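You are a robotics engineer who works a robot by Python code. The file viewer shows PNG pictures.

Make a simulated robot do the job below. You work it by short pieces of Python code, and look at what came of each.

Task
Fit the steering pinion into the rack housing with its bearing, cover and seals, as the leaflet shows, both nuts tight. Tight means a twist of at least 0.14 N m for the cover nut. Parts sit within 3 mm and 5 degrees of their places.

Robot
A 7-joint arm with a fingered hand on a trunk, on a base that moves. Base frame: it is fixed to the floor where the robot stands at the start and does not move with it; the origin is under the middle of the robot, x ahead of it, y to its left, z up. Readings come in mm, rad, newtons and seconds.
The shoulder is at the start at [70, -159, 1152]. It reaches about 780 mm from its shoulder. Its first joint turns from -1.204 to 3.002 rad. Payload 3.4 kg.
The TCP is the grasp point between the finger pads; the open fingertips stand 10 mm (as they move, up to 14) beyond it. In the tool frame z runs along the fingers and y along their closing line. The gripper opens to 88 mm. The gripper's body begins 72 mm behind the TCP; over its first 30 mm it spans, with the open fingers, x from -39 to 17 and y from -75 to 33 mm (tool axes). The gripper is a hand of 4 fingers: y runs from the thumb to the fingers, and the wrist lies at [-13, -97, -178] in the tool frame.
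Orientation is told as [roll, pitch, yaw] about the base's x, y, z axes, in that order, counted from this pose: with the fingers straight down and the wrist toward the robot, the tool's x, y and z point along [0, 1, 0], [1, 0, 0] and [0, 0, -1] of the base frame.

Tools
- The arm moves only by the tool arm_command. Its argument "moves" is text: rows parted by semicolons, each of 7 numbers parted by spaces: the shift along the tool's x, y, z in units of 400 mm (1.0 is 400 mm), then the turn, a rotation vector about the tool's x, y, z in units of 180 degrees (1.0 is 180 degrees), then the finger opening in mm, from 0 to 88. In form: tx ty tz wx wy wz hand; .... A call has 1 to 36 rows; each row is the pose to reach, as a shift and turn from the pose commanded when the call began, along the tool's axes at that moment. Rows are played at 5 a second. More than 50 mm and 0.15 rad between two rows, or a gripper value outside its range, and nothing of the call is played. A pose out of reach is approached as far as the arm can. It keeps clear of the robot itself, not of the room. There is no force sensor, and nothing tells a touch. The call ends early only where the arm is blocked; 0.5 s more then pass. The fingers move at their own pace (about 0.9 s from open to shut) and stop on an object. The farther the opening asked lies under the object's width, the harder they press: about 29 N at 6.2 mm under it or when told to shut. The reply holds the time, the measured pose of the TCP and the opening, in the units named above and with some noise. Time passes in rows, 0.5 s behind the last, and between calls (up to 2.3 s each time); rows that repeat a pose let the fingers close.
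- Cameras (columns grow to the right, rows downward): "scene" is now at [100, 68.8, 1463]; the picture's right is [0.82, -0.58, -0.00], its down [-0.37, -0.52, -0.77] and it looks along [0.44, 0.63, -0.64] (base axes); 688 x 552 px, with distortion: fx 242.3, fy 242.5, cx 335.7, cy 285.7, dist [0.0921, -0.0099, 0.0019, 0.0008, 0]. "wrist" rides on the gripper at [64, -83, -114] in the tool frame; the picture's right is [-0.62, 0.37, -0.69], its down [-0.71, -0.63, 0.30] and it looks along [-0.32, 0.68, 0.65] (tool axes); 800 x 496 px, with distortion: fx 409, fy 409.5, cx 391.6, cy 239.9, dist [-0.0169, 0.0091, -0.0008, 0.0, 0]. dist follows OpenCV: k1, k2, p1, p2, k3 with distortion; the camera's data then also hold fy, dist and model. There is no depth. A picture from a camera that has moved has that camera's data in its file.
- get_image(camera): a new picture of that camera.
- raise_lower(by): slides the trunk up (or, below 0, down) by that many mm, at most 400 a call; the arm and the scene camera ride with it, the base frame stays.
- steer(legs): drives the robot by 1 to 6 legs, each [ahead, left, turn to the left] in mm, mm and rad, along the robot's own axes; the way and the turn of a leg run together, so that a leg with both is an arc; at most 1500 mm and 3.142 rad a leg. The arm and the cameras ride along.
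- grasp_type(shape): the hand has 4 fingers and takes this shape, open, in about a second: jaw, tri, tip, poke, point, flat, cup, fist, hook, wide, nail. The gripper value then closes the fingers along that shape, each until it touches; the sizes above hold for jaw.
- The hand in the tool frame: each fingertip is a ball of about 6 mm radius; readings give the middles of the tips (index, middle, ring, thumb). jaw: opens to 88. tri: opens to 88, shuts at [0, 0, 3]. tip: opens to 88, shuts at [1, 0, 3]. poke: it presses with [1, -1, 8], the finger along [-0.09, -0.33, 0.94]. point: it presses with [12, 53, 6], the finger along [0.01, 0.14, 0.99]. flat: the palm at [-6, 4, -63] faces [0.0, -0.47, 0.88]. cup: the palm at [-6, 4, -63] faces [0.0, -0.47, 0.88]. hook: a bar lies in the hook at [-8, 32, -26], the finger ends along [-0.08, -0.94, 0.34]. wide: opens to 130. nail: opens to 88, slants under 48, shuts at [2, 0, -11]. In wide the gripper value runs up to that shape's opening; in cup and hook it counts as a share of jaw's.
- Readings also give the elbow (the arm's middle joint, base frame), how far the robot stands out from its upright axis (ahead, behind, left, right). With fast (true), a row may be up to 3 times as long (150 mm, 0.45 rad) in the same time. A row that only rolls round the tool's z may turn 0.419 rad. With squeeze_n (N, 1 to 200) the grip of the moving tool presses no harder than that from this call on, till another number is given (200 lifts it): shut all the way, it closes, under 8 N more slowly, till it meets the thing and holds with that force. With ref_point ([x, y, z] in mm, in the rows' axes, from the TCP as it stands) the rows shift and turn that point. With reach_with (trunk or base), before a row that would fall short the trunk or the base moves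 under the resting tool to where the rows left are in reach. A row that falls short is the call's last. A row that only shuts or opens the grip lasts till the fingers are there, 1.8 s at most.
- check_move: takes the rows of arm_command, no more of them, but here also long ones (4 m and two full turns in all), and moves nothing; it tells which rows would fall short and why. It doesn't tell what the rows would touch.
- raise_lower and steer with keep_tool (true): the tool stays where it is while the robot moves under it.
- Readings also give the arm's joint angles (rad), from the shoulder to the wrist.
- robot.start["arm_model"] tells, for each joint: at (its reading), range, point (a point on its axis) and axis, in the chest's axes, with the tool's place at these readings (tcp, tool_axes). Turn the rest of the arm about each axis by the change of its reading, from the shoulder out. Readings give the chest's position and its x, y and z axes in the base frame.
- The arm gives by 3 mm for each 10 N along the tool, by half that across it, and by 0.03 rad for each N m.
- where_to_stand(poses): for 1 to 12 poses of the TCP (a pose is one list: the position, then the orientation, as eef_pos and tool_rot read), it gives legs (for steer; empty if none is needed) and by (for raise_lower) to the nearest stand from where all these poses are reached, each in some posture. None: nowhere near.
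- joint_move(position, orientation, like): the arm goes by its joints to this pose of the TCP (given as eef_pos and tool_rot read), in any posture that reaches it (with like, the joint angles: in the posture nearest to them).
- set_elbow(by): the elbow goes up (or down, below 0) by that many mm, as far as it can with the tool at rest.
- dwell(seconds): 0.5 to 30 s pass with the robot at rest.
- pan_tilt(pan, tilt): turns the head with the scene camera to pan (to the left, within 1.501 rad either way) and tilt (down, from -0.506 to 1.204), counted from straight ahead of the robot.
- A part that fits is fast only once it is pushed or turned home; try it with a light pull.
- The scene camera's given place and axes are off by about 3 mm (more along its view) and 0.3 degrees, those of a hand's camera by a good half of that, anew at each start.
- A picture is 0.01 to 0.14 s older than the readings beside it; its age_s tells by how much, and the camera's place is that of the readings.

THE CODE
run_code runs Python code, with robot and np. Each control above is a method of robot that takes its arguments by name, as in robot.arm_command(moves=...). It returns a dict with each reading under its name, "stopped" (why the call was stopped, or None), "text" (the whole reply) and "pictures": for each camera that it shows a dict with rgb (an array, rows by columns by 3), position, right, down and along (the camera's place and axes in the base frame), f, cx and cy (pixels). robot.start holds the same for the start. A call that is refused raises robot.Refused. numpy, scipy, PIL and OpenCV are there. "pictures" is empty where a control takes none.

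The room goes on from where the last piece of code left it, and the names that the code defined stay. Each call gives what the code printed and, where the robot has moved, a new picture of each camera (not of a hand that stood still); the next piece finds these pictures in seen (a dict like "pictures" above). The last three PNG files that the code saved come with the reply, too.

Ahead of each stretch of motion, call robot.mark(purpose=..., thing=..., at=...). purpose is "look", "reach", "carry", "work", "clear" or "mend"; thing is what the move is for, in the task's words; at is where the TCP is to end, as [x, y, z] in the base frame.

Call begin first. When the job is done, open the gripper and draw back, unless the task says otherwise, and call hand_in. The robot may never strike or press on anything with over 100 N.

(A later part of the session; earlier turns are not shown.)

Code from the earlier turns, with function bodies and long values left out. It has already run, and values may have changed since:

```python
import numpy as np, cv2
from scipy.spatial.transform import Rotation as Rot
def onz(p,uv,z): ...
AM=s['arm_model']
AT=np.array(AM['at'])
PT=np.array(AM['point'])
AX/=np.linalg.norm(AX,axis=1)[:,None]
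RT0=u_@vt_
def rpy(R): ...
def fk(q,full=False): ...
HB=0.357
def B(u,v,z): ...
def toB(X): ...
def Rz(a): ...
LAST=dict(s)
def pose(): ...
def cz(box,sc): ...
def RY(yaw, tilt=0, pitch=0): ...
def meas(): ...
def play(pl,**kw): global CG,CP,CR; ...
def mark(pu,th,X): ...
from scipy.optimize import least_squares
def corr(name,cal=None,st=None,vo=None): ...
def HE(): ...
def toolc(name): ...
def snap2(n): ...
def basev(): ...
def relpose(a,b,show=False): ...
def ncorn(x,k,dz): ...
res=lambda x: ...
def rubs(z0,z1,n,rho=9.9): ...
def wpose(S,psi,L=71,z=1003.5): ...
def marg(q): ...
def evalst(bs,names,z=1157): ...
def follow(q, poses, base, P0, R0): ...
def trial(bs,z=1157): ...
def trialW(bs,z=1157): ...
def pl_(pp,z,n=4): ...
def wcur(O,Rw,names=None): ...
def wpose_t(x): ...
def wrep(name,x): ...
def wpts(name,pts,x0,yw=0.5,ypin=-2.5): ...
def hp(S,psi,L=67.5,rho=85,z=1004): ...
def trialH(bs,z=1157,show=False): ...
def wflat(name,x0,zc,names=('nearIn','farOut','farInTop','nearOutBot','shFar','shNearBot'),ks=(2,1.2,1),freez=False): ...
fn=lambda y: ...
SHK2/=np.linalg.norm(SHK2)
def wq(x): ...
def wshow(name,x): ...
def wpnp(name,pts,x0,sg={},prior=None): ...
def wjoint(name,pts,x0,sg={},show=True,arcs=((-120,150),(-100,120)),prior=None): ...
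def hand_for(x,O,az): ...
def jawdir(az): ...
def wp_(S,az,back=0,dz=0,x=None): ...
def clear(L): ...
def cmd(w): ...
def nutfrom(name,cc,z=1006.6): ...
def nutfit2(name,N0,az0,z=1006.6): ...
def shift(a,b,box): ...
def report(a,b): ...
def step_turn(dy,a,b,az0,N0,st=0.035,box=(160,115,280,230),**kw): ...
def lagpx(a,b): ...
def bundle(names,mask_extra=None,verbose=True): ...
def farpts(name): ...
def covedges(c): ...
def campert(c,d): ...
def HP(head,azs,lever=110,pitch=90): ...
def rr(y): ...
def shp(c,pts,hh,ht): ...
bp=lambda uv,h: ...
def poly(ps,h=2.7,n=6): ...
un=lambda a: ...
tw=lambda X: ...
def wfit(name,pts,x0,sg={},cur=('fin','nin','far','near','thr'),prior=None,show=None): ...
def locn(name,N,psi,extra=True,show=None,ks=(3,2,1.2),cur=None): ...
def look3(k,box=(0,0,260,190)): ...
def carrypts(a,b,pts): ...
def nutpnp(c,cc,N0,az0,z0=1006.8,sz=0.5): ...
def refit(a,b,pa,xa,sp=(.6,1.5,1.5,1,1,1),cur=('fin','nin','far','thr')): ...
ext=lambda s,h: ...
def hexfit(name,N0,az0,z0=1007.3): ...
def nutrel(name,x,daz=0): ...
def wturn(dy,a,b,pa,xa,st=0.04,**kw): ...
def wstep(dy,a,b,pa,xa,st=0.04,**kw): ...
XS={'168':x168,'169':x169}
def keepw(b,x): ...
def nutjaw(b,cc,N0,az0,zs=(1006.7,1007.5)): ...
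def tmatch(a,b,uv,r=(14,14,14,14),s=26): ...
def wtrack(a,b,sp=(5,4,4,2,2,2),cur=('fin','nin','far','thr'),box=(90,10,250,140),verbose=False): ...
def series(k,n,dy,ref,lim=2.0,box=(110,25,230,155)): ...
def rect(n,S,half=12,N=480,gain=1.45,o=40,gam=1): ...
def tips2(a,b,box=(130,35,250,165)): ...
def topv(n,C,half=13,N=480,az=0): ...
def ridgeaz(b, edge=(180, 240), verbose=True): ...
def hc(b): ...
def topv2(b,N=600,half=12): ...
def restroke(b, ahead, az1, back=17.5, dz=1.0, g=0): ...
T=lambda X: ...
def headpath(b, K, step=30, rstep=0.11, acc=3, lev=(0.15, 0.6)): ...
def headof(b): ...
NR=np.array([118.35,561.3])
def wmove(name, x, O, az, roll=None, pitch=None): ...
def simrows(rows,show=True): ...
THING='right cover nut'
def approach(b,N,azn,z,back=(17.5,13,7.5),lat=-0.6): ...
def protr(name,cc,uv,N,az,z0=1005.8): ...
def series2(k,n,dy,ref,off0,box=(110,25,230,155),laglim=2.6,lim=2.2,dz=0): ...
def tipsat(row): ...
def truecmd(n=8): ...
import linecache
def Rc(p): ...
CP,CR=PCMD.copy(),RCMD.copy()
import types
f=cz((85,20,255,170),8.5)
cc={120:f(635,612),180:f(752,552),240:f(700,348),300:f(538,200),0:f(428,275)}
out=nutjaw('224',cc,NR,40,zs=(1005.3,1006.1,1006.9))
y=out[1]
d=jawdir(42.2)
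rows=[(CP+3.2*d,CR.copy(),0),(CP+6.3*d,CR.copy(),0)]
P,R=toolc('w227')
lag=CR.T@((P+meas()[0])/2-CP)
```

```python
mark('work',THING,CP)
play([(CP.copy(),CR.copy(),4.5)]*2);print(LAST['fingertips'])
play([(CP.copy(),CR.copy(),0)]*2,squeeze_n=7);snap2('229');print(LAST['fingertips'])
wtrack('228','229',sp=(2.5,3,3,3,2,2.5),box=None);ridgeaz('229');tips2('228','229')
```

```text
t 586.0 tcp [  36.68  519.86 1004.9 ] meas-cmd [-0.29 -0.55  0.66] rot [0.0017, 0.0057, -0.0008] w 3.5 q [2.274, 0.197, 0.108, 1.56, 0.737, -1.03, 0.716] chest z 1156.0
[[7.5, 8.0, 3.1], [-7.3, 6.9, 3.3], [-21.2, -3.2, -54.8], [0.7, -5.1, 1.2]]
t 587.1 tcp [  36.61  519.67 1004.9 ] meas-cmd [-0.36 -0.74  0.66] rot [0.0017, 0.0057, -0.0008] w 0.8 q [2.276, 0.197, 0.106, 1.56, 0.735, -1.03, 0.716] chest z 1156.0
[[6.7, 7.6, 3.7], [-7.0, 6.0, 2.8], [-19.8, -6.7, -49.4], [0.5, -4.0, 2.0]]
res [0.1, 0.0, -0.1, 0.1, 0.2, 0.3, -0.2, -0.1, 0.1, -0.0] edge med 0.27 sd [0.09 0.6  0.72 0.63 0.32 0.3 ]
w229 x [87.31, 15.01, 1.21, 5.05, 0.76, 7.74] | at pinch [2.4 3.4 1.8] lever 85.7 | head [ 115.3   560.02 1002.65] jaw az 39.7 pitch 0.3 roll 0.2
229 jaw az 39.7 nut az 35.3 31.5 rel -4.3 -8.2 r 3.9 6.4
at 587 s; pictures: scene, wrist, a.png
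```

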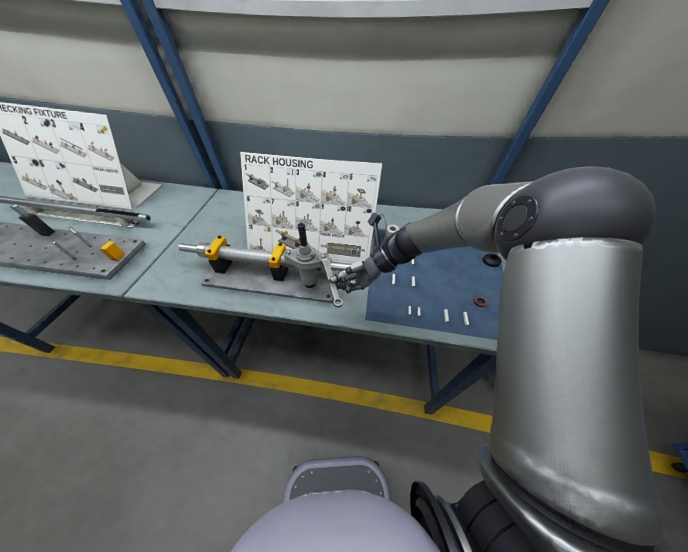

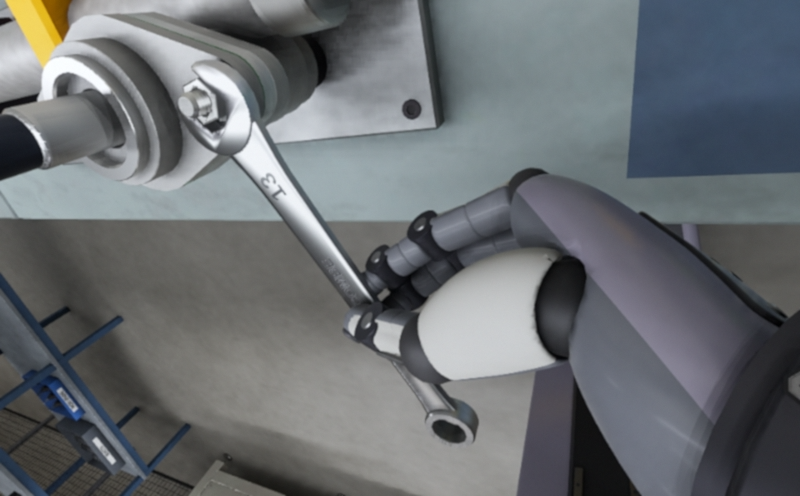

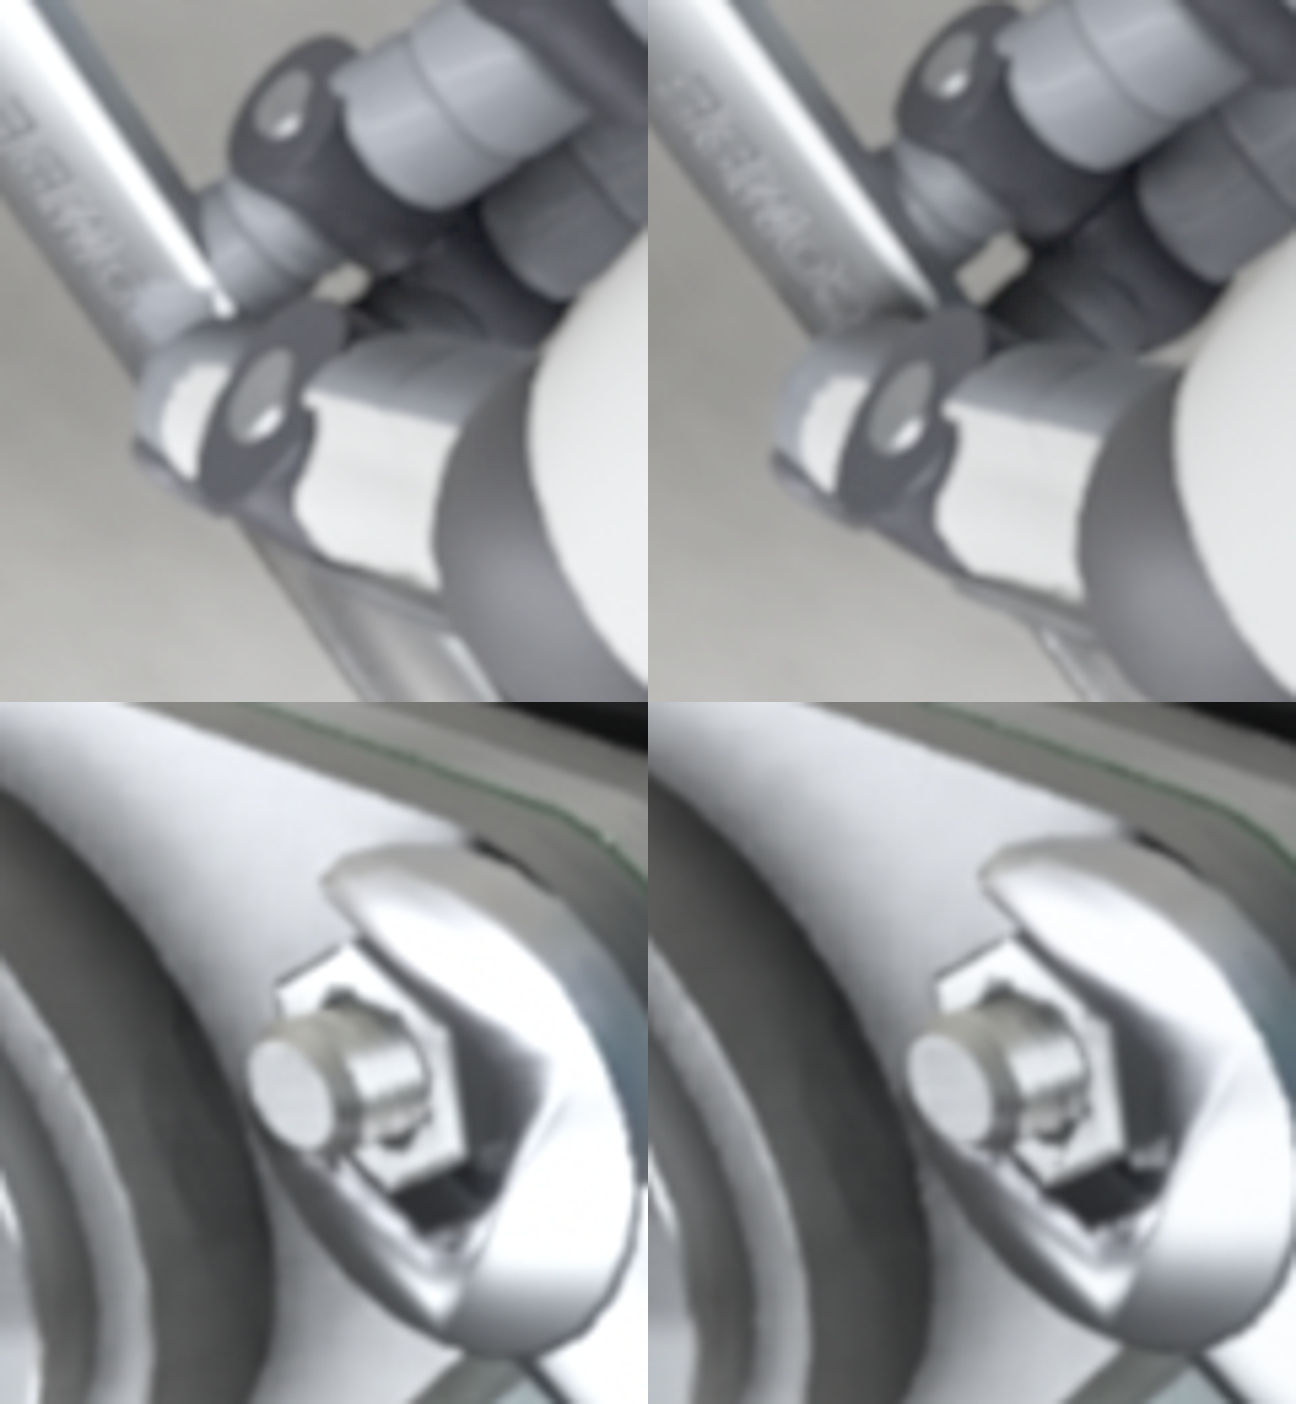

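```python
t,Q=wq(XS['229']);TN=t+Q@np.array([2.8,0,0]);k=series2(229,1,-5.0,'229',np.zeros(3),box=(130,35,250,165));ridgeaz('230')
```

```text
t 588.1 tcp [  34.79  525.37 1004.2 ] meas-cmd [ 1.03 -2.33 -0.04] rot [0.0016, 0.0035, 0.0034] w 1.6 q [2.311, 0.204, 0.117, 1.641, 0.787, -0.939, 0.726] chest z 1156.6
res [0.1, 0.1, 0.2, 0.1, -0.1, -0.2, -2.3, -2.9, -0.0, 0.0] edge med 0.25 sd [0.09 0.54 0.67 0.59 0.3  0.28]
w230 x [87.23, 13.57, 2.58, 5.01, -1.29, 7.03] | at pinch [2.4 3.2 0.2] lever 85.5 | head [ 116.08  558.84 1003.01] jaw az 37.1 pitch 0.8 roll 0.5
   change [-0.09 -1.44  1.37 -0.04 -2.05 -0.71] lag 2.4 [[6.7, 7.6, 3.7], [-6.8, 5.7, 1.1], [-21.4, -4.2, -54.6], [-0.2, -3.9, 0.8]]
230 jaw az 37.1 nut az 34.7 30.5 rel -2.5 -6.6 r 4.1 6.4
at 588 s; pictures: scene, wrist, a.png
```

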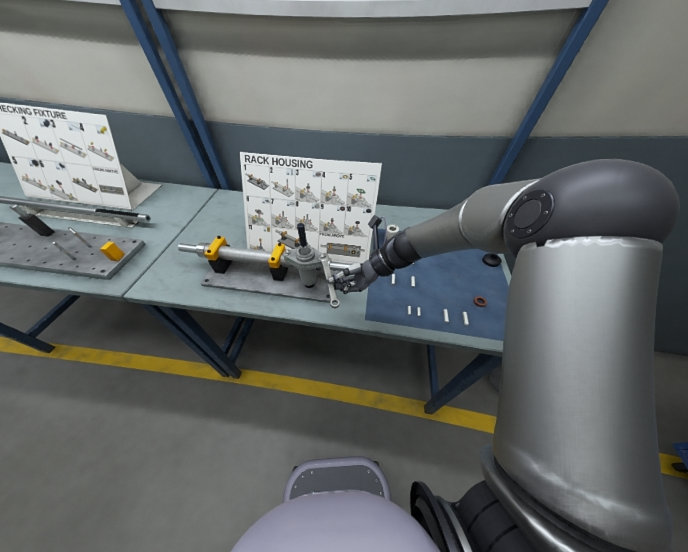

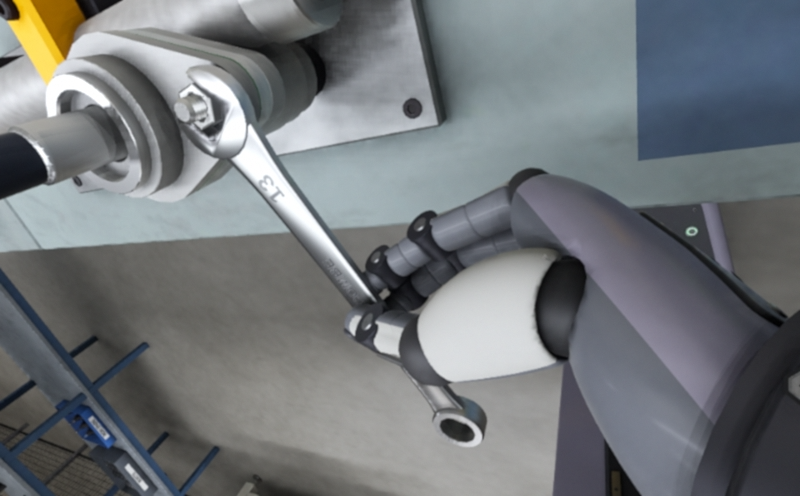

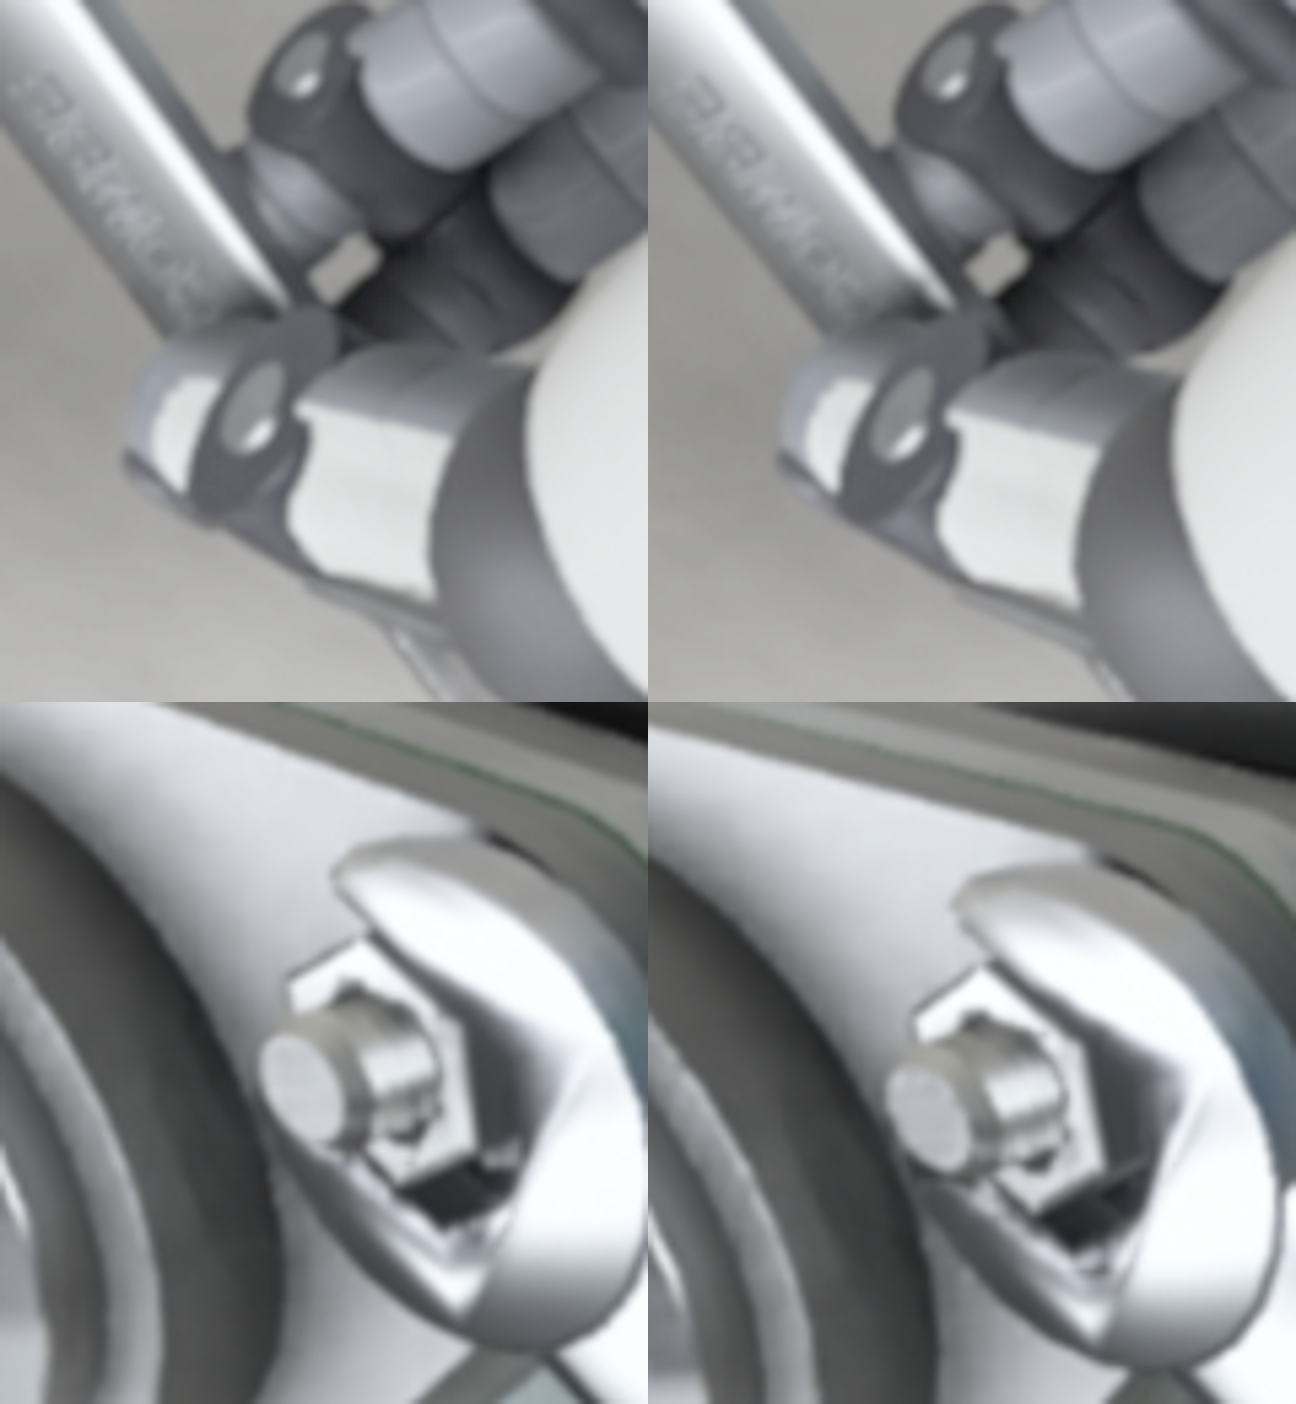

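```python
def wrench_pose(x,pinch_uv,az_shank,rolldeg,zc):
    # tool pose so that the shank lies along az_shank, rolled with its '13' face toward the robot; zc = height of the shank axis
    t,Q=wq(x);s=jawdir(az_shank);side=np.cross([0,0,1],s);n=np.cos(np.radians(rolldeg))*np.array([0,0,1.])+np.sin(np.radians(rolldeg))*side
    A=np.c_[s,np.cross(n,s),n];s2=SHK2/np.linalg.norm(SHK2);Bm=np.c_[s2,np.cross([0,0,1],s2),[0,0,1]];Rw=A@Bm.T;R=Rw@Q.T
    H=B(*pinch_uv,zc);return H-R@t,R
PW,RW=wrench_pose(XS['230'],(483.6,246.3),89,55,875.5);print(toB(PW),Rot.from_matrix(RY(0,0,0).T@RW).as_euler('XYZ',degrees=True).round(1))
q0=np.array(LAST['joint angles']);b0=basev();print(b0)
def mapback(P,R,b1,b0):
    Q=Rz(b0[3]-b1[3]);return B(*(b0[:3]*[1,1,0]))+Q@(P-B(*(b1[:3]*[1,1,0]))),Q@R
for st in [(-230,495,0.25),(-263,543,0),(-240,470,0.2),(-250,450,0.1),(-215,520,0.15)]:
    b1_=np.array([st[0]+2,st[1]-2,1157,st[2]]);Ph,Rh=mapback(PW+[0,0,90],RW,b1_,b0)
    q,o=follow(q0,[(B(15,500,1020),RY(-60,0,90)),(B(110,300,1030),RY(-30,0,62)),(Ph,Rh)],b0,CP,CR)
    print(st,'hover now',toB(Ph),o,q.round(2))
    q,o=follow(q,[(PW,RW),(PW+[0,0,80],RW)],b1_,PW+[0,0,90],RW);print('   wrench',o,q.round(2))
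    for yw in (0,-30,-60):
        R=RY(yw,28);seq=[(B(140.6,110.9,930),R),(B(140.6,110.9,860),R),(B(130,300,1080),R),(B(118.7,608.7,1120),R),(B(118.7,608.7,1008),R),(B(118.7,560,1120),R),(B(320,43,930),R),(B(320,43,868),R),(B(118.7,608.7,1130),R),(B(178.7,434.2,885),RY(yw,10)),(B(118.7,608.7,1125),RY(yw,10))]
        q2,o=follow(q,seq,b1_,PW+[0,0,80],RW);print('   yaw',yw,o)
```

```text
[479.63 158.09 877.06] [30.1  2.1 -6.1]
[-457.98  429.21 1156.6     0.21]
Traceback (most recent call last):
  File "code230", line 7, in follow
    q,e=ikreg(toB(P0+(P-P0)*s),Rz(-HB)@sl(s).as_matrix(),base,q);w=max(w,e*300);m=marg(q)
        ~~~~~^^^^^^^^^^^^^^^^^^^^^^^^^^^^^^^^^^^^^^^^^^^^^^^^^^^
  File "code44", line 24, in ikreg
    Q=Rz(base[3]);return ik(Q.T@(P-base[:3]),Q.T@R,q0,80)
                         ~~^^^^^^^^^^^^^^^^^^^^^^^^^^^^^^
  File "code4", line 20, in ik
    x,Rx,P,A=fk(q,True)
             ~~^^^^^^^^
  File "code4", line 15, in fk
    if full: return R@T0+t,R@RT0,np.array(P),np.array(A)
                    ~^~~
ValueError: matmul: Input operand 1 has a mismatch in its core dimension 0, with gufunc signature (n?,k),(k,m?)->(n?,m?) (size 4 is different from 3)
at 588 s; pictures: none, as the robot has not moved
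```

```python
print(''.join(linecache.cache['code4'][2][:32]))
import dis,builtins
used=set()
def gl(co):
    for ins in dis.get_instructions(co):
        if ins.opname=='LOAD_GLOBAL': yield ins.argval
    for c_ in co.co_consts:
        if isinstance(c_,types.CodeType): yield from gl(c_)
use={}
for n_,v_ in list(globals().items()):
    if isinstance(v_,types.FunctionType) and v_.__code__.co_filename.startswith('code') and v_.__name__!='<lambda>':
        for g_ in gl(v_.__code__): use.setdefault(g_,set()).add(n_)
for g_ in 'K NR d e h t Q T x c k az O w cc out pb b f P R P1 y rows Pm Rm Tz Tx z xx ft L fn i l q o q0 b0 T0 Pc PW RW st Ph Rh seq q2 yw w1 O1 n v rv r cp cr ks g OFF0 OFF1 TN'.split():
    if g_ in use: print(g_,sorted(use[g_]))
```

```text
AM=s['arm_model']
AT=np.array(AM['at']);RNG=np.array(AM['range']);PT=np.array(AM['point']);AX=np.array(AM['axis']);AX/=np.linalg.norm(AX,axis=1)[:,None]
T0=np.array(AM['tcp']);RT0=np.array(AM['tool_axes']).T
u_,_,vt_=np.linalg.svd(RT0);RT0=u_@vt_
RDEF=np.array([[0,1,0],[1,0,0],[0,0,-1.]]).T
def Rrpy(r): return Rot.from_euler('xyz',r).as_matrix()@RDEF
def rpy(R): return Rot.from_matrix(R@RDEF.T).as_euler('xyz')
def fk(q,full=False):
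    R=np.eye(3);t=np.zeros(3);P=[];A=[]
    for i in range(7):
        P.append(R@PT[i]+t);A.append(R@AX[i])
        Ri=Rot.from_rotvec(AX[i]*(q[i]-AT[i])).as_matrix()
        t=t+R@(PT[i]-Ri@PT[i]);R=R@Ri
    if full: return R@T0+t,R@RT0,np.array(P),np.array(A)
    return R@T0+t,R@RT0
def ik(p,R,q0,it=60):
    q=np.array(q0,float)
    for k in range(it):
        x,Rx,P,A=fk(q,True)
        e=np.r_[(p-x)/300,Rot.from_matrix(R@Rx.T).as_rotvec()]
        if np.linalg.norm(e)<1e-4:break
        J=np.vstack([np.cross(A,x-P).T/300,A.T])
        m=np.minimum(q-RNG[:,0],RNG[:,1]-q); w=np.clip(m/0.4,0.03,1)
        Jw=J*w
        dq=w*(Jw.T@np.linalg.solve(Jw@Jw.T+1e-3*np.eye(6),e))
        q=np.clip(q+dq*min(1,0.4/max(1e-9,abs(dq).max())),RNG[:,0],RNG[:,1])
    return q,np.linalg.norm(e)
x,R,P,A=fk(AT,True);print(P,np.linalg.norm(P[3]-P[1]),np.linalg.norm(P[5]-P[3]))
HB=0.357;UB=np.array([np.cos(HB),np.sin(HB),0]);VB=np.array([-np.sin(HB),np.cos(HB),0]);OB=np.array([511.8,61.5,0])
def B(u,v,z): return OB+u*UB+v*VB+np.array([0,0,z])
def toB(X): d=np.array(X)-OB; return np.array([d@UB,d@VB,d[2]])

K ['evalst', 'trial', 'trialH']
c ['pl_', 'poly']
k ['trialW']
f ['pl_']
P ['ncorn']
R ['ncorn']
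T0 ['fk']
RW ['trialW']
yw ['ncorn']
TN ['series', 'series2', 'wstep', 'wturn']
at 588 s; pictures: none, as the robot has not moved
```

```python
T0=np.array(AM['tcp'])
for st in [(-230,495,0.25),(-263,543,0),(-240,470,0.2),(-250,450,0.1),(-215,520,0.15)]:
    bs1=np.array([st[0]+2,st[1]-2,1157,st[2]]);Ph,Rh=mapback(PW+[0,0,90],RW,bs1,b0)
    q,o=follow(q0,[(B(15,500,1020),RY(-60,0,90)),(B(110,300,1030),RY(-30,0,62)),(Ph,Rh)],b0,CP,CR)
    print(st,'hover now',toB(Ph),o,q.round(2))
    q,o=follow(q,[(PW,RW),(PW+[0,0,80],RW)],bs1,PW+[0,0,90],RW);print('   wrench',o,q.round(2))
    for yw in (0,-30,-60):
        R=RY(yw,28);seq=[(B(140.6,110.9,930),R),(B(140.6,110.9,860),R),(B(130,300,1080),R),(B(118.7,608.7,1120),R),(B(118.7,608.7,1008),R),(B(118.7,560,1120),R),(B(320,43,930),R),(B(320,43,868),R),(B(118.7,608.7,1130),R),(B(178.7,434.2,885),RY(yw,10)),(B(118.7,608.7,1125),RY(yw,10))]
        q2,o=follow(q,seq,bs1,PW+[0,0,80],RW);print('   yaw',yw,o)
```

```text
(-230, 495, 0.25) hover now [236.77  68.35 967.06] ['0.61(j2)', '0.27(j6)', 'X72'] [ 1.52  0.61  0.02  0.03  0.14 -1.46 -0.44]
   wrench ['X68', 'X64'] [ 1.5   0.6   0.25  0.03 -0.06 -1.44 -0.46]
   yaw 0 ['X156', 'X149', 'X294', 'X334', 'X309', 'X309', 'X315', 'X23', 'X310', 'X318', 'X312']
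   yaw -30 ['X24', '0.00(j1)', 'X63', 'X161', '0.00(j1)', 'X3', 'X54', '0.00(j1)', 'X51', 'X21', 'X6']
   yaw -60 ['X270', 'X263', 'X364', 'X360', 'X23', 'X22', 'X35', '0.00(j1)', 'X32', 'X22', 'X5']
(-263, 543, 0) hover now [346.86 211.52 967.06] ['0.61(j2)', '0.27(j6)', 'X131'] [ 1.65  0.39  0.33  0.14 -0.19 -1.25 -0.44]
   wrench ['X136', 'X134'] [ 1.6   0.42  0.79  0.14 -0.61 -1.24 -0.42]
   yaw 0 ['X109', 'X103', 'X234', 'X279', 'X276', 'X275', 'X267', 'X35', 'X6', '0.08(j4)', '0.12(j4)']
   yaw -30 ['X167', 'X161', 'X282', 'X306', '0.12(j4)', '0.08(j4)', '0.02(j4)', '0.75(j4)', '0.04(j4)', '0.09(j4)', '0.17(j4)']
   yaw -60 ['X221', 'X216', 'X305', 'X307', 'X26', 'X21', '0.00(j3)', '0.00(j3)', '0.00(j6)', '0.00(j6)', '0.00(j6)']
(-240, 470, 0.2) hover now [263.62 128.66 967.06] ['0.61(j2)', '0.27(j6)', 'X68'] [ 1.63  0.51 -0.05  0.06  0.15 -1.35 -0.38]
   wrench ['X72', 'X72'] [ 1.61  0.52  0.31  0.06 -0.2  -1.33 -0.37]
   yaw 0 ['X171', 'X163', 'X297', 'X322', 'X289', 'X288', 'X297', 'X32', 'X292', 'X294', 'X289']
   yaw -30 ['X229', 'X221', 'X340', 'X347', '0.13(j6)', '0.11(j4)', 'X31', '0.14(j1)', 'X28', '0.00(j7)', '0.00(j1)']
   yaw -60 ['X285', 'X278', 'X359', 'X342', 'X20', 'X7', 'X12', '0.00(j1)', 'X25', 'X11', '0.00(j1)']
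(-250, 450, 0.1) hover now [297.7  223.2  967.06] ['0.61(j2)', '0.27(j6)', 'X79'] [ 1.5   0.36 -0.08  0.03  0.22 -1.43 -0.31]
   wrench ['X84', 'X92'] [ 1.67  0.34 -0.19  0.19  0.28 -1.24 -0.35]
   yaw 0 ['X44', '0.00(j1)', 'X2', 'X88', '0.00(j1)', '0.00(j1)', 'X118', 'X153', 'X116', '0.12(j4)', '0.15(j4)']
   yaw -30 ['X238', 'X230', 'X330', 'X329', '0.15(j7)', '0.18(j7)', '0.00(j4)', '1.07(j4)', '0.02(j4)', '0.20(j4)', '0.23(j6)']
   yaw -60 ['X44', '0.02(j1)', 'X86', 'X35', '0.00(j2)', '0.00(j1)', '0.00(j1)', '0.72(j1)', '0.00(j1)', '0.00(j2)', '0.00(j2)']
(-215, 520, 0.15) hover now [255.93 113.62 967.06] ['0.61(j2)', '0.27(j6)', 'X77'] [ 1.58  0.53  0.01  0.03  0.12 -1.42 -0.47]
   wrench ['X72', 'X67'] [ 1.79  0.59  0.26  0.38 -0.25 -1.2  -0.42]
   yaw 0 ['X35', '0.00(j1)', '0.00(j1)', 'X111', 'X83', 'X115', 'X101', '0.51(j6)', 'X103', 'X45', 'X36']
   yaw -30 ['X28', '0.00(j1)', 'X56', 'X161', 'X1', 'X15', 'X58', '0.00(j1)', 'X56', 'X32', 'X16']
   yaw -60 ['X260', 'X253', 'X360', 'X361', 'X34', 'X29', 'X41', '0.00(j1)', 'X37', 'X27', 'X11']
at 588 s; pictures: none, as the robot has not moved
```

```python
def wts2(poses):
    r=robot.where_to_stand(poses=[[*map(float,P),*map(float,rpy(R))] for P,R in poses]);legs=r.get('legs')
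    if legs is None: print(r['text']);return
    x,y,h=pose()
    for a,l,dt in legs:
        k_=1 if abs(dt)<1e-6 else np.sin(dt/2)/(dt/2);dd=Rz(h+dt/2)@np.array([a,l,0])*k_;x+=dd[0];y+=dd[1];h+=dt
    print('stand',toB([x,y,0])[:2].round(0),'h-HB %.2f'%(h-HB),'by',r.get('by'),legs)
PW,RW=wrench_pose(XS['230'],(483.6,246.3),89,62,876);print(toB(PW),Rot.from_matrix(RY(0,0,0).T@RW).as_euler('XYZ',degrees=True).round(1))
wts2([(PW,RW),(PW+[0,0,80],RW)])
for ys,ya in ((0,-30),(0,-60),(-30,-60),(20,0)):
    wts2([(PW,RW),(PW+[0,0,80],RW),(B(140.6,110.9,860),RY(ys,28)),(B(118.7,608.7,1120),RY(ya,28)),(B(118.7,608.7,1008),RY(ya,28)),(B(320,43,868),RY(ys,28)),(B(178.7,434.2,885),RY(ya,10)),(B(118.7,608.7,1125),RY(ya,10))])
x_,R_,P_,A__=fk(AT,True);print(np.linalg.norm(P_[3]-P_[1]),np.linalg.norm(P_[5]-P_[3]))
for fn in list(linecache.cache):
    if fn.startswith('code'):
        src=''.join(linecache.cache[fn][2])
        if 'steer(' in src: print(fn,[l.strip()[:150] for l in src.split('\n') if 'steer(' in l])
```

```text
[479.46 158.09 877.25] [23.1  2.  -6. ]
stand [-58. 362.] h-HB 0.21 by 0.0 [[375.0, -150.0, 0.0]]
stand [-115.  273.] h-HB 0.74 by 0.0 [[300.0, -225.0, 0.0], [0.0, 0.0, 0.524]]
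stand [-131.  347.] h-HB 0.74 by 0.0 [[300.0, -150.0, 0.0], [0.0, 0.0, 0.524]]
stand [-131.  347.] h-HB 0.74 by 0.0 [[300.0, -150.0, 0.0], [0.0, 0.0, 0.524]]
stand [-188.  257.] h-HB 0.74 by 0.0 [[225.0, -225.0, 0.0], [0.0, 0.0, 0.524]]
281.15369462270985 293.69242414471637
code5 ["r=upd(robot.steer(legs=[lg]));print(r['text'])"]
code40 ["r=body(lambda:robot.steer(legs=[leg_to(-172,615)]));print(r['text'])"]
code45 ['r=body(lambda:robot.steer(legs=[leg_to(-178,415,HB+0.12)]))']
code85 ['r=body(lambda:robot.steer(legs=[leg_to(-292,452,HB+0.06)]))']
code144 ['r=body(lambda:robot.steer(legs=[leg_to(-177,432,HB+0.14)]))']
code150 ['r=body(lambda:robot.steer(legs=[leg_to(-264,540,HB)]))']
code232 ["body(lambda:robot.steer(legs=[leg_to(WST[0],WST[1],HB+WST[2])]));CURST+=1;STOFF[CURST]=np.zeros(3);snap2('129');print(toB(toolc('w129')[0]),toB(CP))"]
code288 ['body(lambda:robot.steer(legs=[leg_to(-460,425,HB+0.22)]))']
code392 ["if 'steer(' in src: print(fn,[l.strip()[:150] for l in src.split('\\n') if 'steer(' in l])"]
at 588 s; pictures: scene, wrist
```

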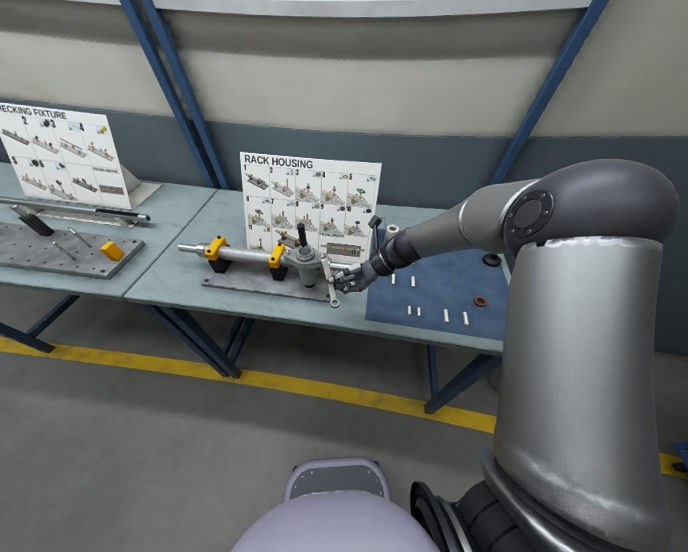

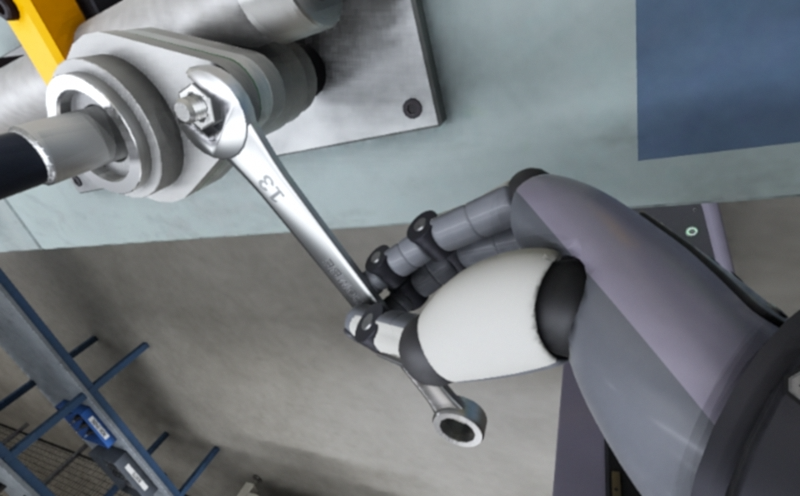

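```python
c=corr('s230')
for uv in ((432,410),(235,375),(335,460),(290,470),(385,465),(480,302),(491,261)): print(uv,toB(onz(c,uv,0)).round(0),toB(onz(c,uv,300)).round(0),toB(onz(c,uv,865)).round(0))
for st in [(-190,400,0.45),(-200,380,0.55),(-200,330,0.45),(-190,430,0.55)]:
    bs1=np.array([st[0]+2,st[1]-2,1157,st[2]]);Ph,Rh=mapback(PW+[0,0,90],RW,bs1,b0)
    q,o=follow(q0,[(B(15,500,1020),RY(-60,0,90)),(B(70,300,1030),RY(-35,0,62)),(Ph,Rh)],b0,CP,CR)
    print(st,'hover now',toB(Ph),o,q.round(2))
    q,o=follow(q,[(PW,RW),(PW+[0,0,80],RW)],bs1,PW+[0,0,90],RW);print('   wrench',o,q.round(2))
    for ys,ya in ((0,0),(0,-30),(0,-60),(30,-30),(-20,-45)):
        R=RY(ys,28);R2=RY(ya,28);seq=[(B(140.6,110.9,930),R),(B(140.6,110.9,860),R),(B(200,350,1080),R2),(B(118.7,608.7,1120),R2),(B(118.7,608.7,1008),R2),(B(150,480,1120),R2),(B(320,43,930),R),(B(320,43,868),R),(B(200,350,1080),R2),(B(118.7,608.7,1130),R2),(B(178.7,434.2,885),RY(ya,10)),(B(118.7,608.7,1125),RY(ya,10))]
        q2,o=follow(q,seq,bs1,PW+[0,0,80],RW);print('   yaw',ys,ya,o)
```

```text
(432, 410) [59.  5.  0.] [-22.  97. 300.] [-173.  269.  865.]
(235, 375) [  61. 1120.    0.] [-20. 982. 300.] [-172.  722.  865.]
(335, 460) [-235.  479.    0.] [-255.  473.  300.] [-292.  461.  865.]
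(290, 470) [-302.  680.    0.] [-308.  633.  300.] [-320.  543.  865.]
(385, 465) [-213.  245.    0.] [-237.  287.  300.] [-283.  366.  865.]
(480, 302) [ 824. -383.   -0.] [ 586. -211.  300.] [139. 111. 865.]
(491, 261) [1254. -541.    0.] [ 927. -337.  300.] [313.  47. 865.]
(-190, 400, 0.45) hover now [134.49  39.3  967.25] ['0.61(j2)', '0.51(j6)', '0.58(j6)'] [ 2.21  0.73 -0.23  0.89 -0.06 -0.95 -0.36]
   wrench ['0.79(j4)', '0.78(j1)'] [ 2.19  0.74 -0.22  0.89 -0.06 -0.93 -0.36]
   yaw 0 0 ['0.00(j1)', '0.00(j1)', 'X61', 'X128', '0.00(j1)', 'X46', 'X66', 'X92', 'X59', 'X62', 'X50', 'X42']
   yaw 0 -30 ['0.00(j1)', '0.00(j1)', 'X111', 'X143', '0.00(j1)', 'X20', 'X83', 'X104', 'X78', 'X73', 'X9', 'X2']
   yaw 0 -60 ['0.00(j1)', '0.00(j1)', 'X141', 'X34', '0.00(j2)', '0.00(j1)', 'X84', 'X84', 'X220', 'X397', 'X379', 'X372']
   yaw 30 -30 ['0.01(j1)', '0.01(j1)', 'X98', 'X143', '0.00(j1)', 'X20', 'X159', 'X195', 'X155', 'X337', 'X320', 'X343']
   yaw -20 -45 ['0.00(j1)', '0.00(j1)', 'X136', 'X59', '0.00(j2)', '0.00(j1)', 'X85', '0.00(j2)', 'X81', 'X58', '0.00(j2)', '0.00(j2)']
(-200, 380, 0.55) hover now [108.66  -2.33 967.25] ['0.61(j2)', '0.51(j6)', '0.58(j6)'] [ 2.29  0.8  -0.31  0.91 -0.07 -0.94 -0.34]
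   wrench ['0.76(j1)', '0.70(j1)'] [ 2.26  0.81 -0.3   0.91 -0.08 -0.92 -0.34]
   yaw 0 0 ['0.00(j1)', '0.00(j1)', 'X65', 'X128', '0.00(j1)', 'X42', 'X64', 'X76', 'X55', 'X62', 'X40', 'X34']
   yaw 0 -30 ['0.00(j1)', '0.00(j1)', 'X114', 'X137', '0.00(j1)', 'X15', 'X81', 'X84', 'X78', 'X70', 'X4', '0.00(j2)']
   yaw 0 -60 ['0.00(j1)', '0.00(j1)', 'X143', 'X30', '0.00(j2)', '0.00(j1)', 'X83', 'X75', 'X79', 'X28', '0.02(j6)', '0.02(j6)']
   yaw 30 -30 ['0.01(j1)', '0.01(j1)', 'X101', 'X137', '0.00(j1)', 'X15', 'X160', 'X222', 'X190', 'X325', 'X307', 'X333']
   yaw -20 -45 ['0.01(j1)', '0.01(j1)', 'X139', 'X55', '0.00(j2)', '0.00(j1)', 'X83', '0.00(j2)', 'X80', 'X55', '0.00(j2)', '0.00(j1)']
(-200, 330, 0.45) hover now [160.65 104.99 967.25] ['0.61(j2)', '0.51(j6)', '0.59(j6)'] [ 2.18  0.6  -0.2   0.95 -0.03 -0.9  -0.24]
   wrench ['0.85(j1)', '0.80(j1)'] [ 2.16  0.6  -0.19  0.95 -0.02 -0.88 -0.24]
   yaw 0 0 ['0.00(j1)', '0.00(j1)', 'X80', 'X105', '0.00(j2)', '0.00(j1)', 'X47', 'X32', 'X41', 'X38', '0.00(j2)', '0.00(j2)']
   yaw 0 -30 ['0.00(j1)', '0.00(j1)', 'X119', 'X110', '0.00(j2)', '0.00(j1)', 'X62', 'X32', 'X62', 'X29', '0.00(j2)', '0.00(j1)']
   yaw 0 -60 ['0.00(j1)', '0.00(j1)', 'X143', '0.00(j2)', '0.00(j2)', '0.00(j1)', 'X63', 'X32', 'X61', '0.00(j2)', '0.00(j2)', '0.00(j2)']
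   yaw 30 -30 ['0.01(j1)', '0.01(j1)', 'X101', 'X110', '0.00(j2)', '0.00(j1)', 'X113', 'X145', 'X161', 'X394', 'X375', 'X420']
   yaw -20 -45 ['X36', 'X20', 'X144', 'X7', '0.00(j2)', '0.00(j1)', 'X63', '0.00(j2)', 'X62', 'X6', '0.00(j2)', '0.00(j2)']
(-190, 430, 0.55) hover now [ 82.69 -46.21 967.25] ['0.61(j2)', '0.51(j6)', '0.58(j6)'] [ 2.31  0.9  -0.34  0.84 -0.1  -0.99 -0.42]
   wrench ['0.74(j1)', '0.68(j1)'] [ 2.29  0.91 -0.32  0.84 -0.1  -0.97 -0.43]
   yaw 0 0 ['0.02(j1)', '0.02(j1)', 'X50', 'X155', 'X122', 'X128', 'X91', '0.02(j1)', 'X49', 'X152', 'X93', 'X83']
   yaw 0 -30 ['0.02(j1)', '0.02(j1)', 'X103', 'X154', '0.00(j1)', 'X54', 'X94', 'X130', 'X96', 'X92', 'X48', 'X41']
   yaw 0 -60 ['0.02(j1)', '0.02(j1)', 'X134', 'X65', 'X33', 'X49', 'X98', '0.08(j2)', 'X95', 'X102', 'X30', 'X11']
   yaw 30 -30 ['0.02(j1)', '0.02(j1)', 'X98', 'X154', '0.00(j1)', 'X54', 'X193', 'X289', 'X202', 'X92', 'X48', 'X41']
   yaw -20 -45 ['0.01(j1)', '0.01(j1)', 'X128', 'X114', '0.00(j1)', 'X31', 'X97', '0.00(j7)', 'X101', 'X83', 'X22', 'X17']
at 588 s; pictures: none, as the robot has not moved
```

```python
WT=RT0.T@(PT[5]-T0)
def wrist_sol(q4,R):
    # both wrist branches for arm joints q4 (first four) and tool rotation R (chest axes)
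    Ra=np.eye(3)
    for i in range(4): Ra=Ra@Rot.from_rotvec(AX[i]*(q4[i]-AT[i])).as_matrix()
    M=Ra.T@R@RT0.T;out=[]
    for g in ((1.5,1.0,-1.5),(-1.5,-1.0,1.5)):
        def rr(y):
            Rr=Rot.from_rotvec(AX[4]*(y[0]-AT[4]))*Rot.from_rotvec(AX[5]*(y[1]-AT[5]))*Rot.from_rotvec(AX[6]*(y[2]-AT[6]));return (Rr.as_matrix()-M).ravel()
        if not out:
            o=least_squares(rr,g)
            if o.cost>1e-6: o=least_squares(rr,(0,1,0))
            if o.cost>1e-6: return []
            y=o.x
        else: y=np.array([y[0]+np.pi,-y[1],y[2]+np.pi])
        out.append((y+np.pi)%(2*np.pi)-np.pi)
    return sorted(out,key=lambda y:-y[1])
def swivel(P,R,base,q3s=np.arange(-0.9,2.0,0.25)):
    Qb=Rz(base[3]);p=Qb.T@(toB(P)-base[:3]);Rr=Qb.T@Rz(-HB)@R;Wp=p+Rr@WT;res=[];g=np.array([2.0,0.4,1.5])
    for q3 in q3s:
        o=least_squares(lambda y:fk([y[0],y[1],q3,y[2],0,0,0],True)[2][5]-Wp,g,bounds=([-1.5,-1.4,0.0],[3.6,1.55,2.9]))
        if o.cost>2: continue
        g=o.x;qa=[o.x[0],o.x[1],q3,o.x[2]]
        for y in wrist_sol(qa,Rr): res.append(np.r_[qa,y])
    return res
def bestq(P,R,base):
    res=swivel(P,R,base);s=''
    for sg in (1,-1):
        L_=[(marg(q).min(),q) for q in res if q[5]*sg>0]
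        if L_: m,q=max(L_,key=lambda a:a[0]);s+=' | %5.2f(j%d) %s'%(m,marg(q).argmin()+1,np.round(q,1).tolist())
        else: s+=' | none'
    return s
print(WT.round(1))
for st in [(-190,400,0.45),(-240,500,0.25)]:
    bs1=np.array([st[0]+2,st[1]-2,1157,st[2]]);print(st)
    for nm,X,ys in (('W',None,[0]),('seal',(140.6,110.9,860),(30,0,-30,-60)),('boot',(320,43,868),(0,-30,-60)),('axis',(118.7,608.7,1008),(30,0,-30,-60)),('axis hi',(118.7,608.7,1120),(30,0,-30,-60))):
        for yw in ys: print('  ',nm,yw,bestq(*((PW,RW) if X is None else (B(*X),RY(yw,28))),bs1))
```

```text
[ -12.6  -96.9 -177.8]
(-190, 400, 0.45)
   W 0  |  0.67(j7) [1.7, 0.4, -0.9, 0.8, -2.0, 1.0, 2.3] |  0.79(j4) [1.4, 1.2, 1.6, 0.8, -1.5, -1.1, 0.0]
   seal 30  | none | none
   seal 0  | none | none
   seal -30  | none | none
   seal -60  | -0.07(j4) [2.1, 0.7, -0.9, 2.6, -0.4, 1.5, 1.1] | -0.07(j4) [2.1, 0.7, -0.9, 2.6, 2.7, -1.5, -2.0]
   boot 0  | none | none
   boot -30  | none | none
   boot -60  |  0.48(j4) [2.2, 0.5, -0.9, 2.0, -0.5, 0.8, 1.5] |  0.19(j5) [2.2, 0.5, -0.9, 2.0, 2.7, -0.8, -1.7]
   axis 30  |  0.02(j4) [2.7, 0.2, 0.6, 2.5, 0.4, 0.5, -0.1] |  0.02(j4) [2.4, 0.5, 0.8, 2.5, -2.3, -0.7, 2.4]
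   axis 0  |  0.04(j4) [2.7, 0.0, 0.8, 2.5, 1.1, 0.8, -0.0] |  0.04(j4) [2.2, 0.3, 1.1, 2.5, -2.1, -1.3, 2.9]
   axis -30  |  0.24(j4) [2.4, -0.0, 1.1, 2.3, 1.5, 1.4, 0.1] | -0.01(j7) [2.4, -0.0, 1.1, 2.3, -1.6, -1.4, -3.0]
   axis -60  |  0.22(j2) [2.4, -0.2, 1.1, 2.0, 1.9, 1.5, 0.3] |  0.20(j7) [2.4, -0.2, 1.1, 2.0, -1.2, -1.5, -2.8]
   axis hi 30  |  0.12(j4) [2.8, 0.6, 0.8, 2.4, 1.6, 0.5, -1.2] |  0.12(j4) [2.8, 0.6, 0.8, 2.4, -1.5, -0.5, 1.9]
   axis hi 0  |  0.14(j4) [2.8, 0.4, 1.1, 2.4, 1.6, 1.0, -0.6] |  0.14(j4) [2.8, 0.4, 1.1, 2.4, -1.5, -1.0, 2.5]
   axis hi -30  |  0.33(j4) [2.5, 0.2, 1.4, 2.2, 1.7, 1.6, -0.2] |  0.10(j1) [2.9, 0.1, 1.1, 2.2, -1.2, -1.2, 2.9]
   axis hi -60  |  0.19(j1) [2.8, -0.1, 1.1, 1.9, 2.2, 1.5, -0.0] |  0.03(j7) [2.4, 0.0, 1.4, 1.9, -1.2, -1.9, -3.0]
(-240, 500, 0.25)
   W 0  | none | none
   seal 30  |  0.62(j6) [2.1, 0.9, -0.9, 1.4, -2.0, 1.4, 1.1] |  0.62(j6) [2.1, 0.9, -0.9, 1.4, 1.1, -1.4, -2.1]
   seal 0  | none | none
   seal -30  | none | none
   seal -60  |  0.25(j4) [2.1, 0.5, -0.9, 2.3, -0.5, 1.1, 1.3] |  0.25(j5) [2.1, 0.5, -0.9, 2.3, 2.6, -1.1, -1.8]
   boot 0  |  0.59(j4) [1.5, 0.8, -0.9, 0.6, -1.2, 1.4, 1.9] |  0.59(j4) [0.9, 1.4, 1.8, 0.6, -0.5, -1.0, -0.8]
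   boot -30  |  0.99(j6) [1.8, 0.6, -0.9, 1.3, -1.1, 1.0, 1.9] |  0.85(j5) [1.8, 0.6, -0.9, 1.3, 2.0, -1.0, -1.3]
   boot -60  |  0.80(j2) [1.8, 0.4, -0.9, 1.5, -0.8, 0.7, 2.0] |  0.50(j5) [1.8, 0.4, -0.9, 1.5, 2.4, -0.7, -1.1]
   axis 30  |  0.05(j4) [2.8, 0.3, 0.4, 2.5, -0.5, 0.3, 0.5] |  0.05(j4) [2.8, 0.3, 0.4, 2.5, 2.7, -0.3, -2.6]
   axis 0  | -0.06(j4) [2.8, 0.2, 0.6, 2.6, 0.7, 0.6, 0.0] | -0.06(j4) [2.4, 0.5, 0.8, 2.6, -2.3, -1.0, 2.7]
   axis -30  |  0.05(j4) [2.7, -0.0, 0.8, 2.5, 1.4, 0.9, 0.1] |  0.05(j4) [1.9, 0.4, 1.4, 2.5, -2.1, -1.8, 2.9]
   axis -60  |  0.30(j4) [2.3, 0.0, 1.1, 2.2, 1.7, 1.5, 0.3] |  0.14(j7) [2.3, 0.0, 1.1, 2.2, -1.5, -1.5, -2.9]
   axis hi 30  |  0.14(j4) [2.7, 0.8, 0.8, 2.4, 1.8, 0.6, -1.8] |  0.14(j4) [2.7, 0.8, 0.8, 2.4, -1.3, -0.6, 1.3]
   axis hi 0  |  0.05(j4) [2.9, 0.6, 0.8, 2.5, 1.6, 0.8, -0.9] |  0.05(j4) [2.9, 0.6, 0.8, 2.5, -1.6, -0.8, 2.2]
   axis hi -30  |  0.15(j4) [2.8, 0.4, 1.1, 2.4, 1.7, 1.2, -0.4] |  0.15(j4) [2.8, 0.4, 1.1, 2.4, -1.4, -1.2, 2.7]
   axis hi -60  |  0.21(j6) [2.4, 0.2, 1.4, 2.1, 1.8, 1.8, 0.0] | -0.05(j7) [2.8, 0.1, 1.1, 2.1, -1.1, -1.5, 3.0]
at 588 s; pictures: none, as the robot has not moved
```

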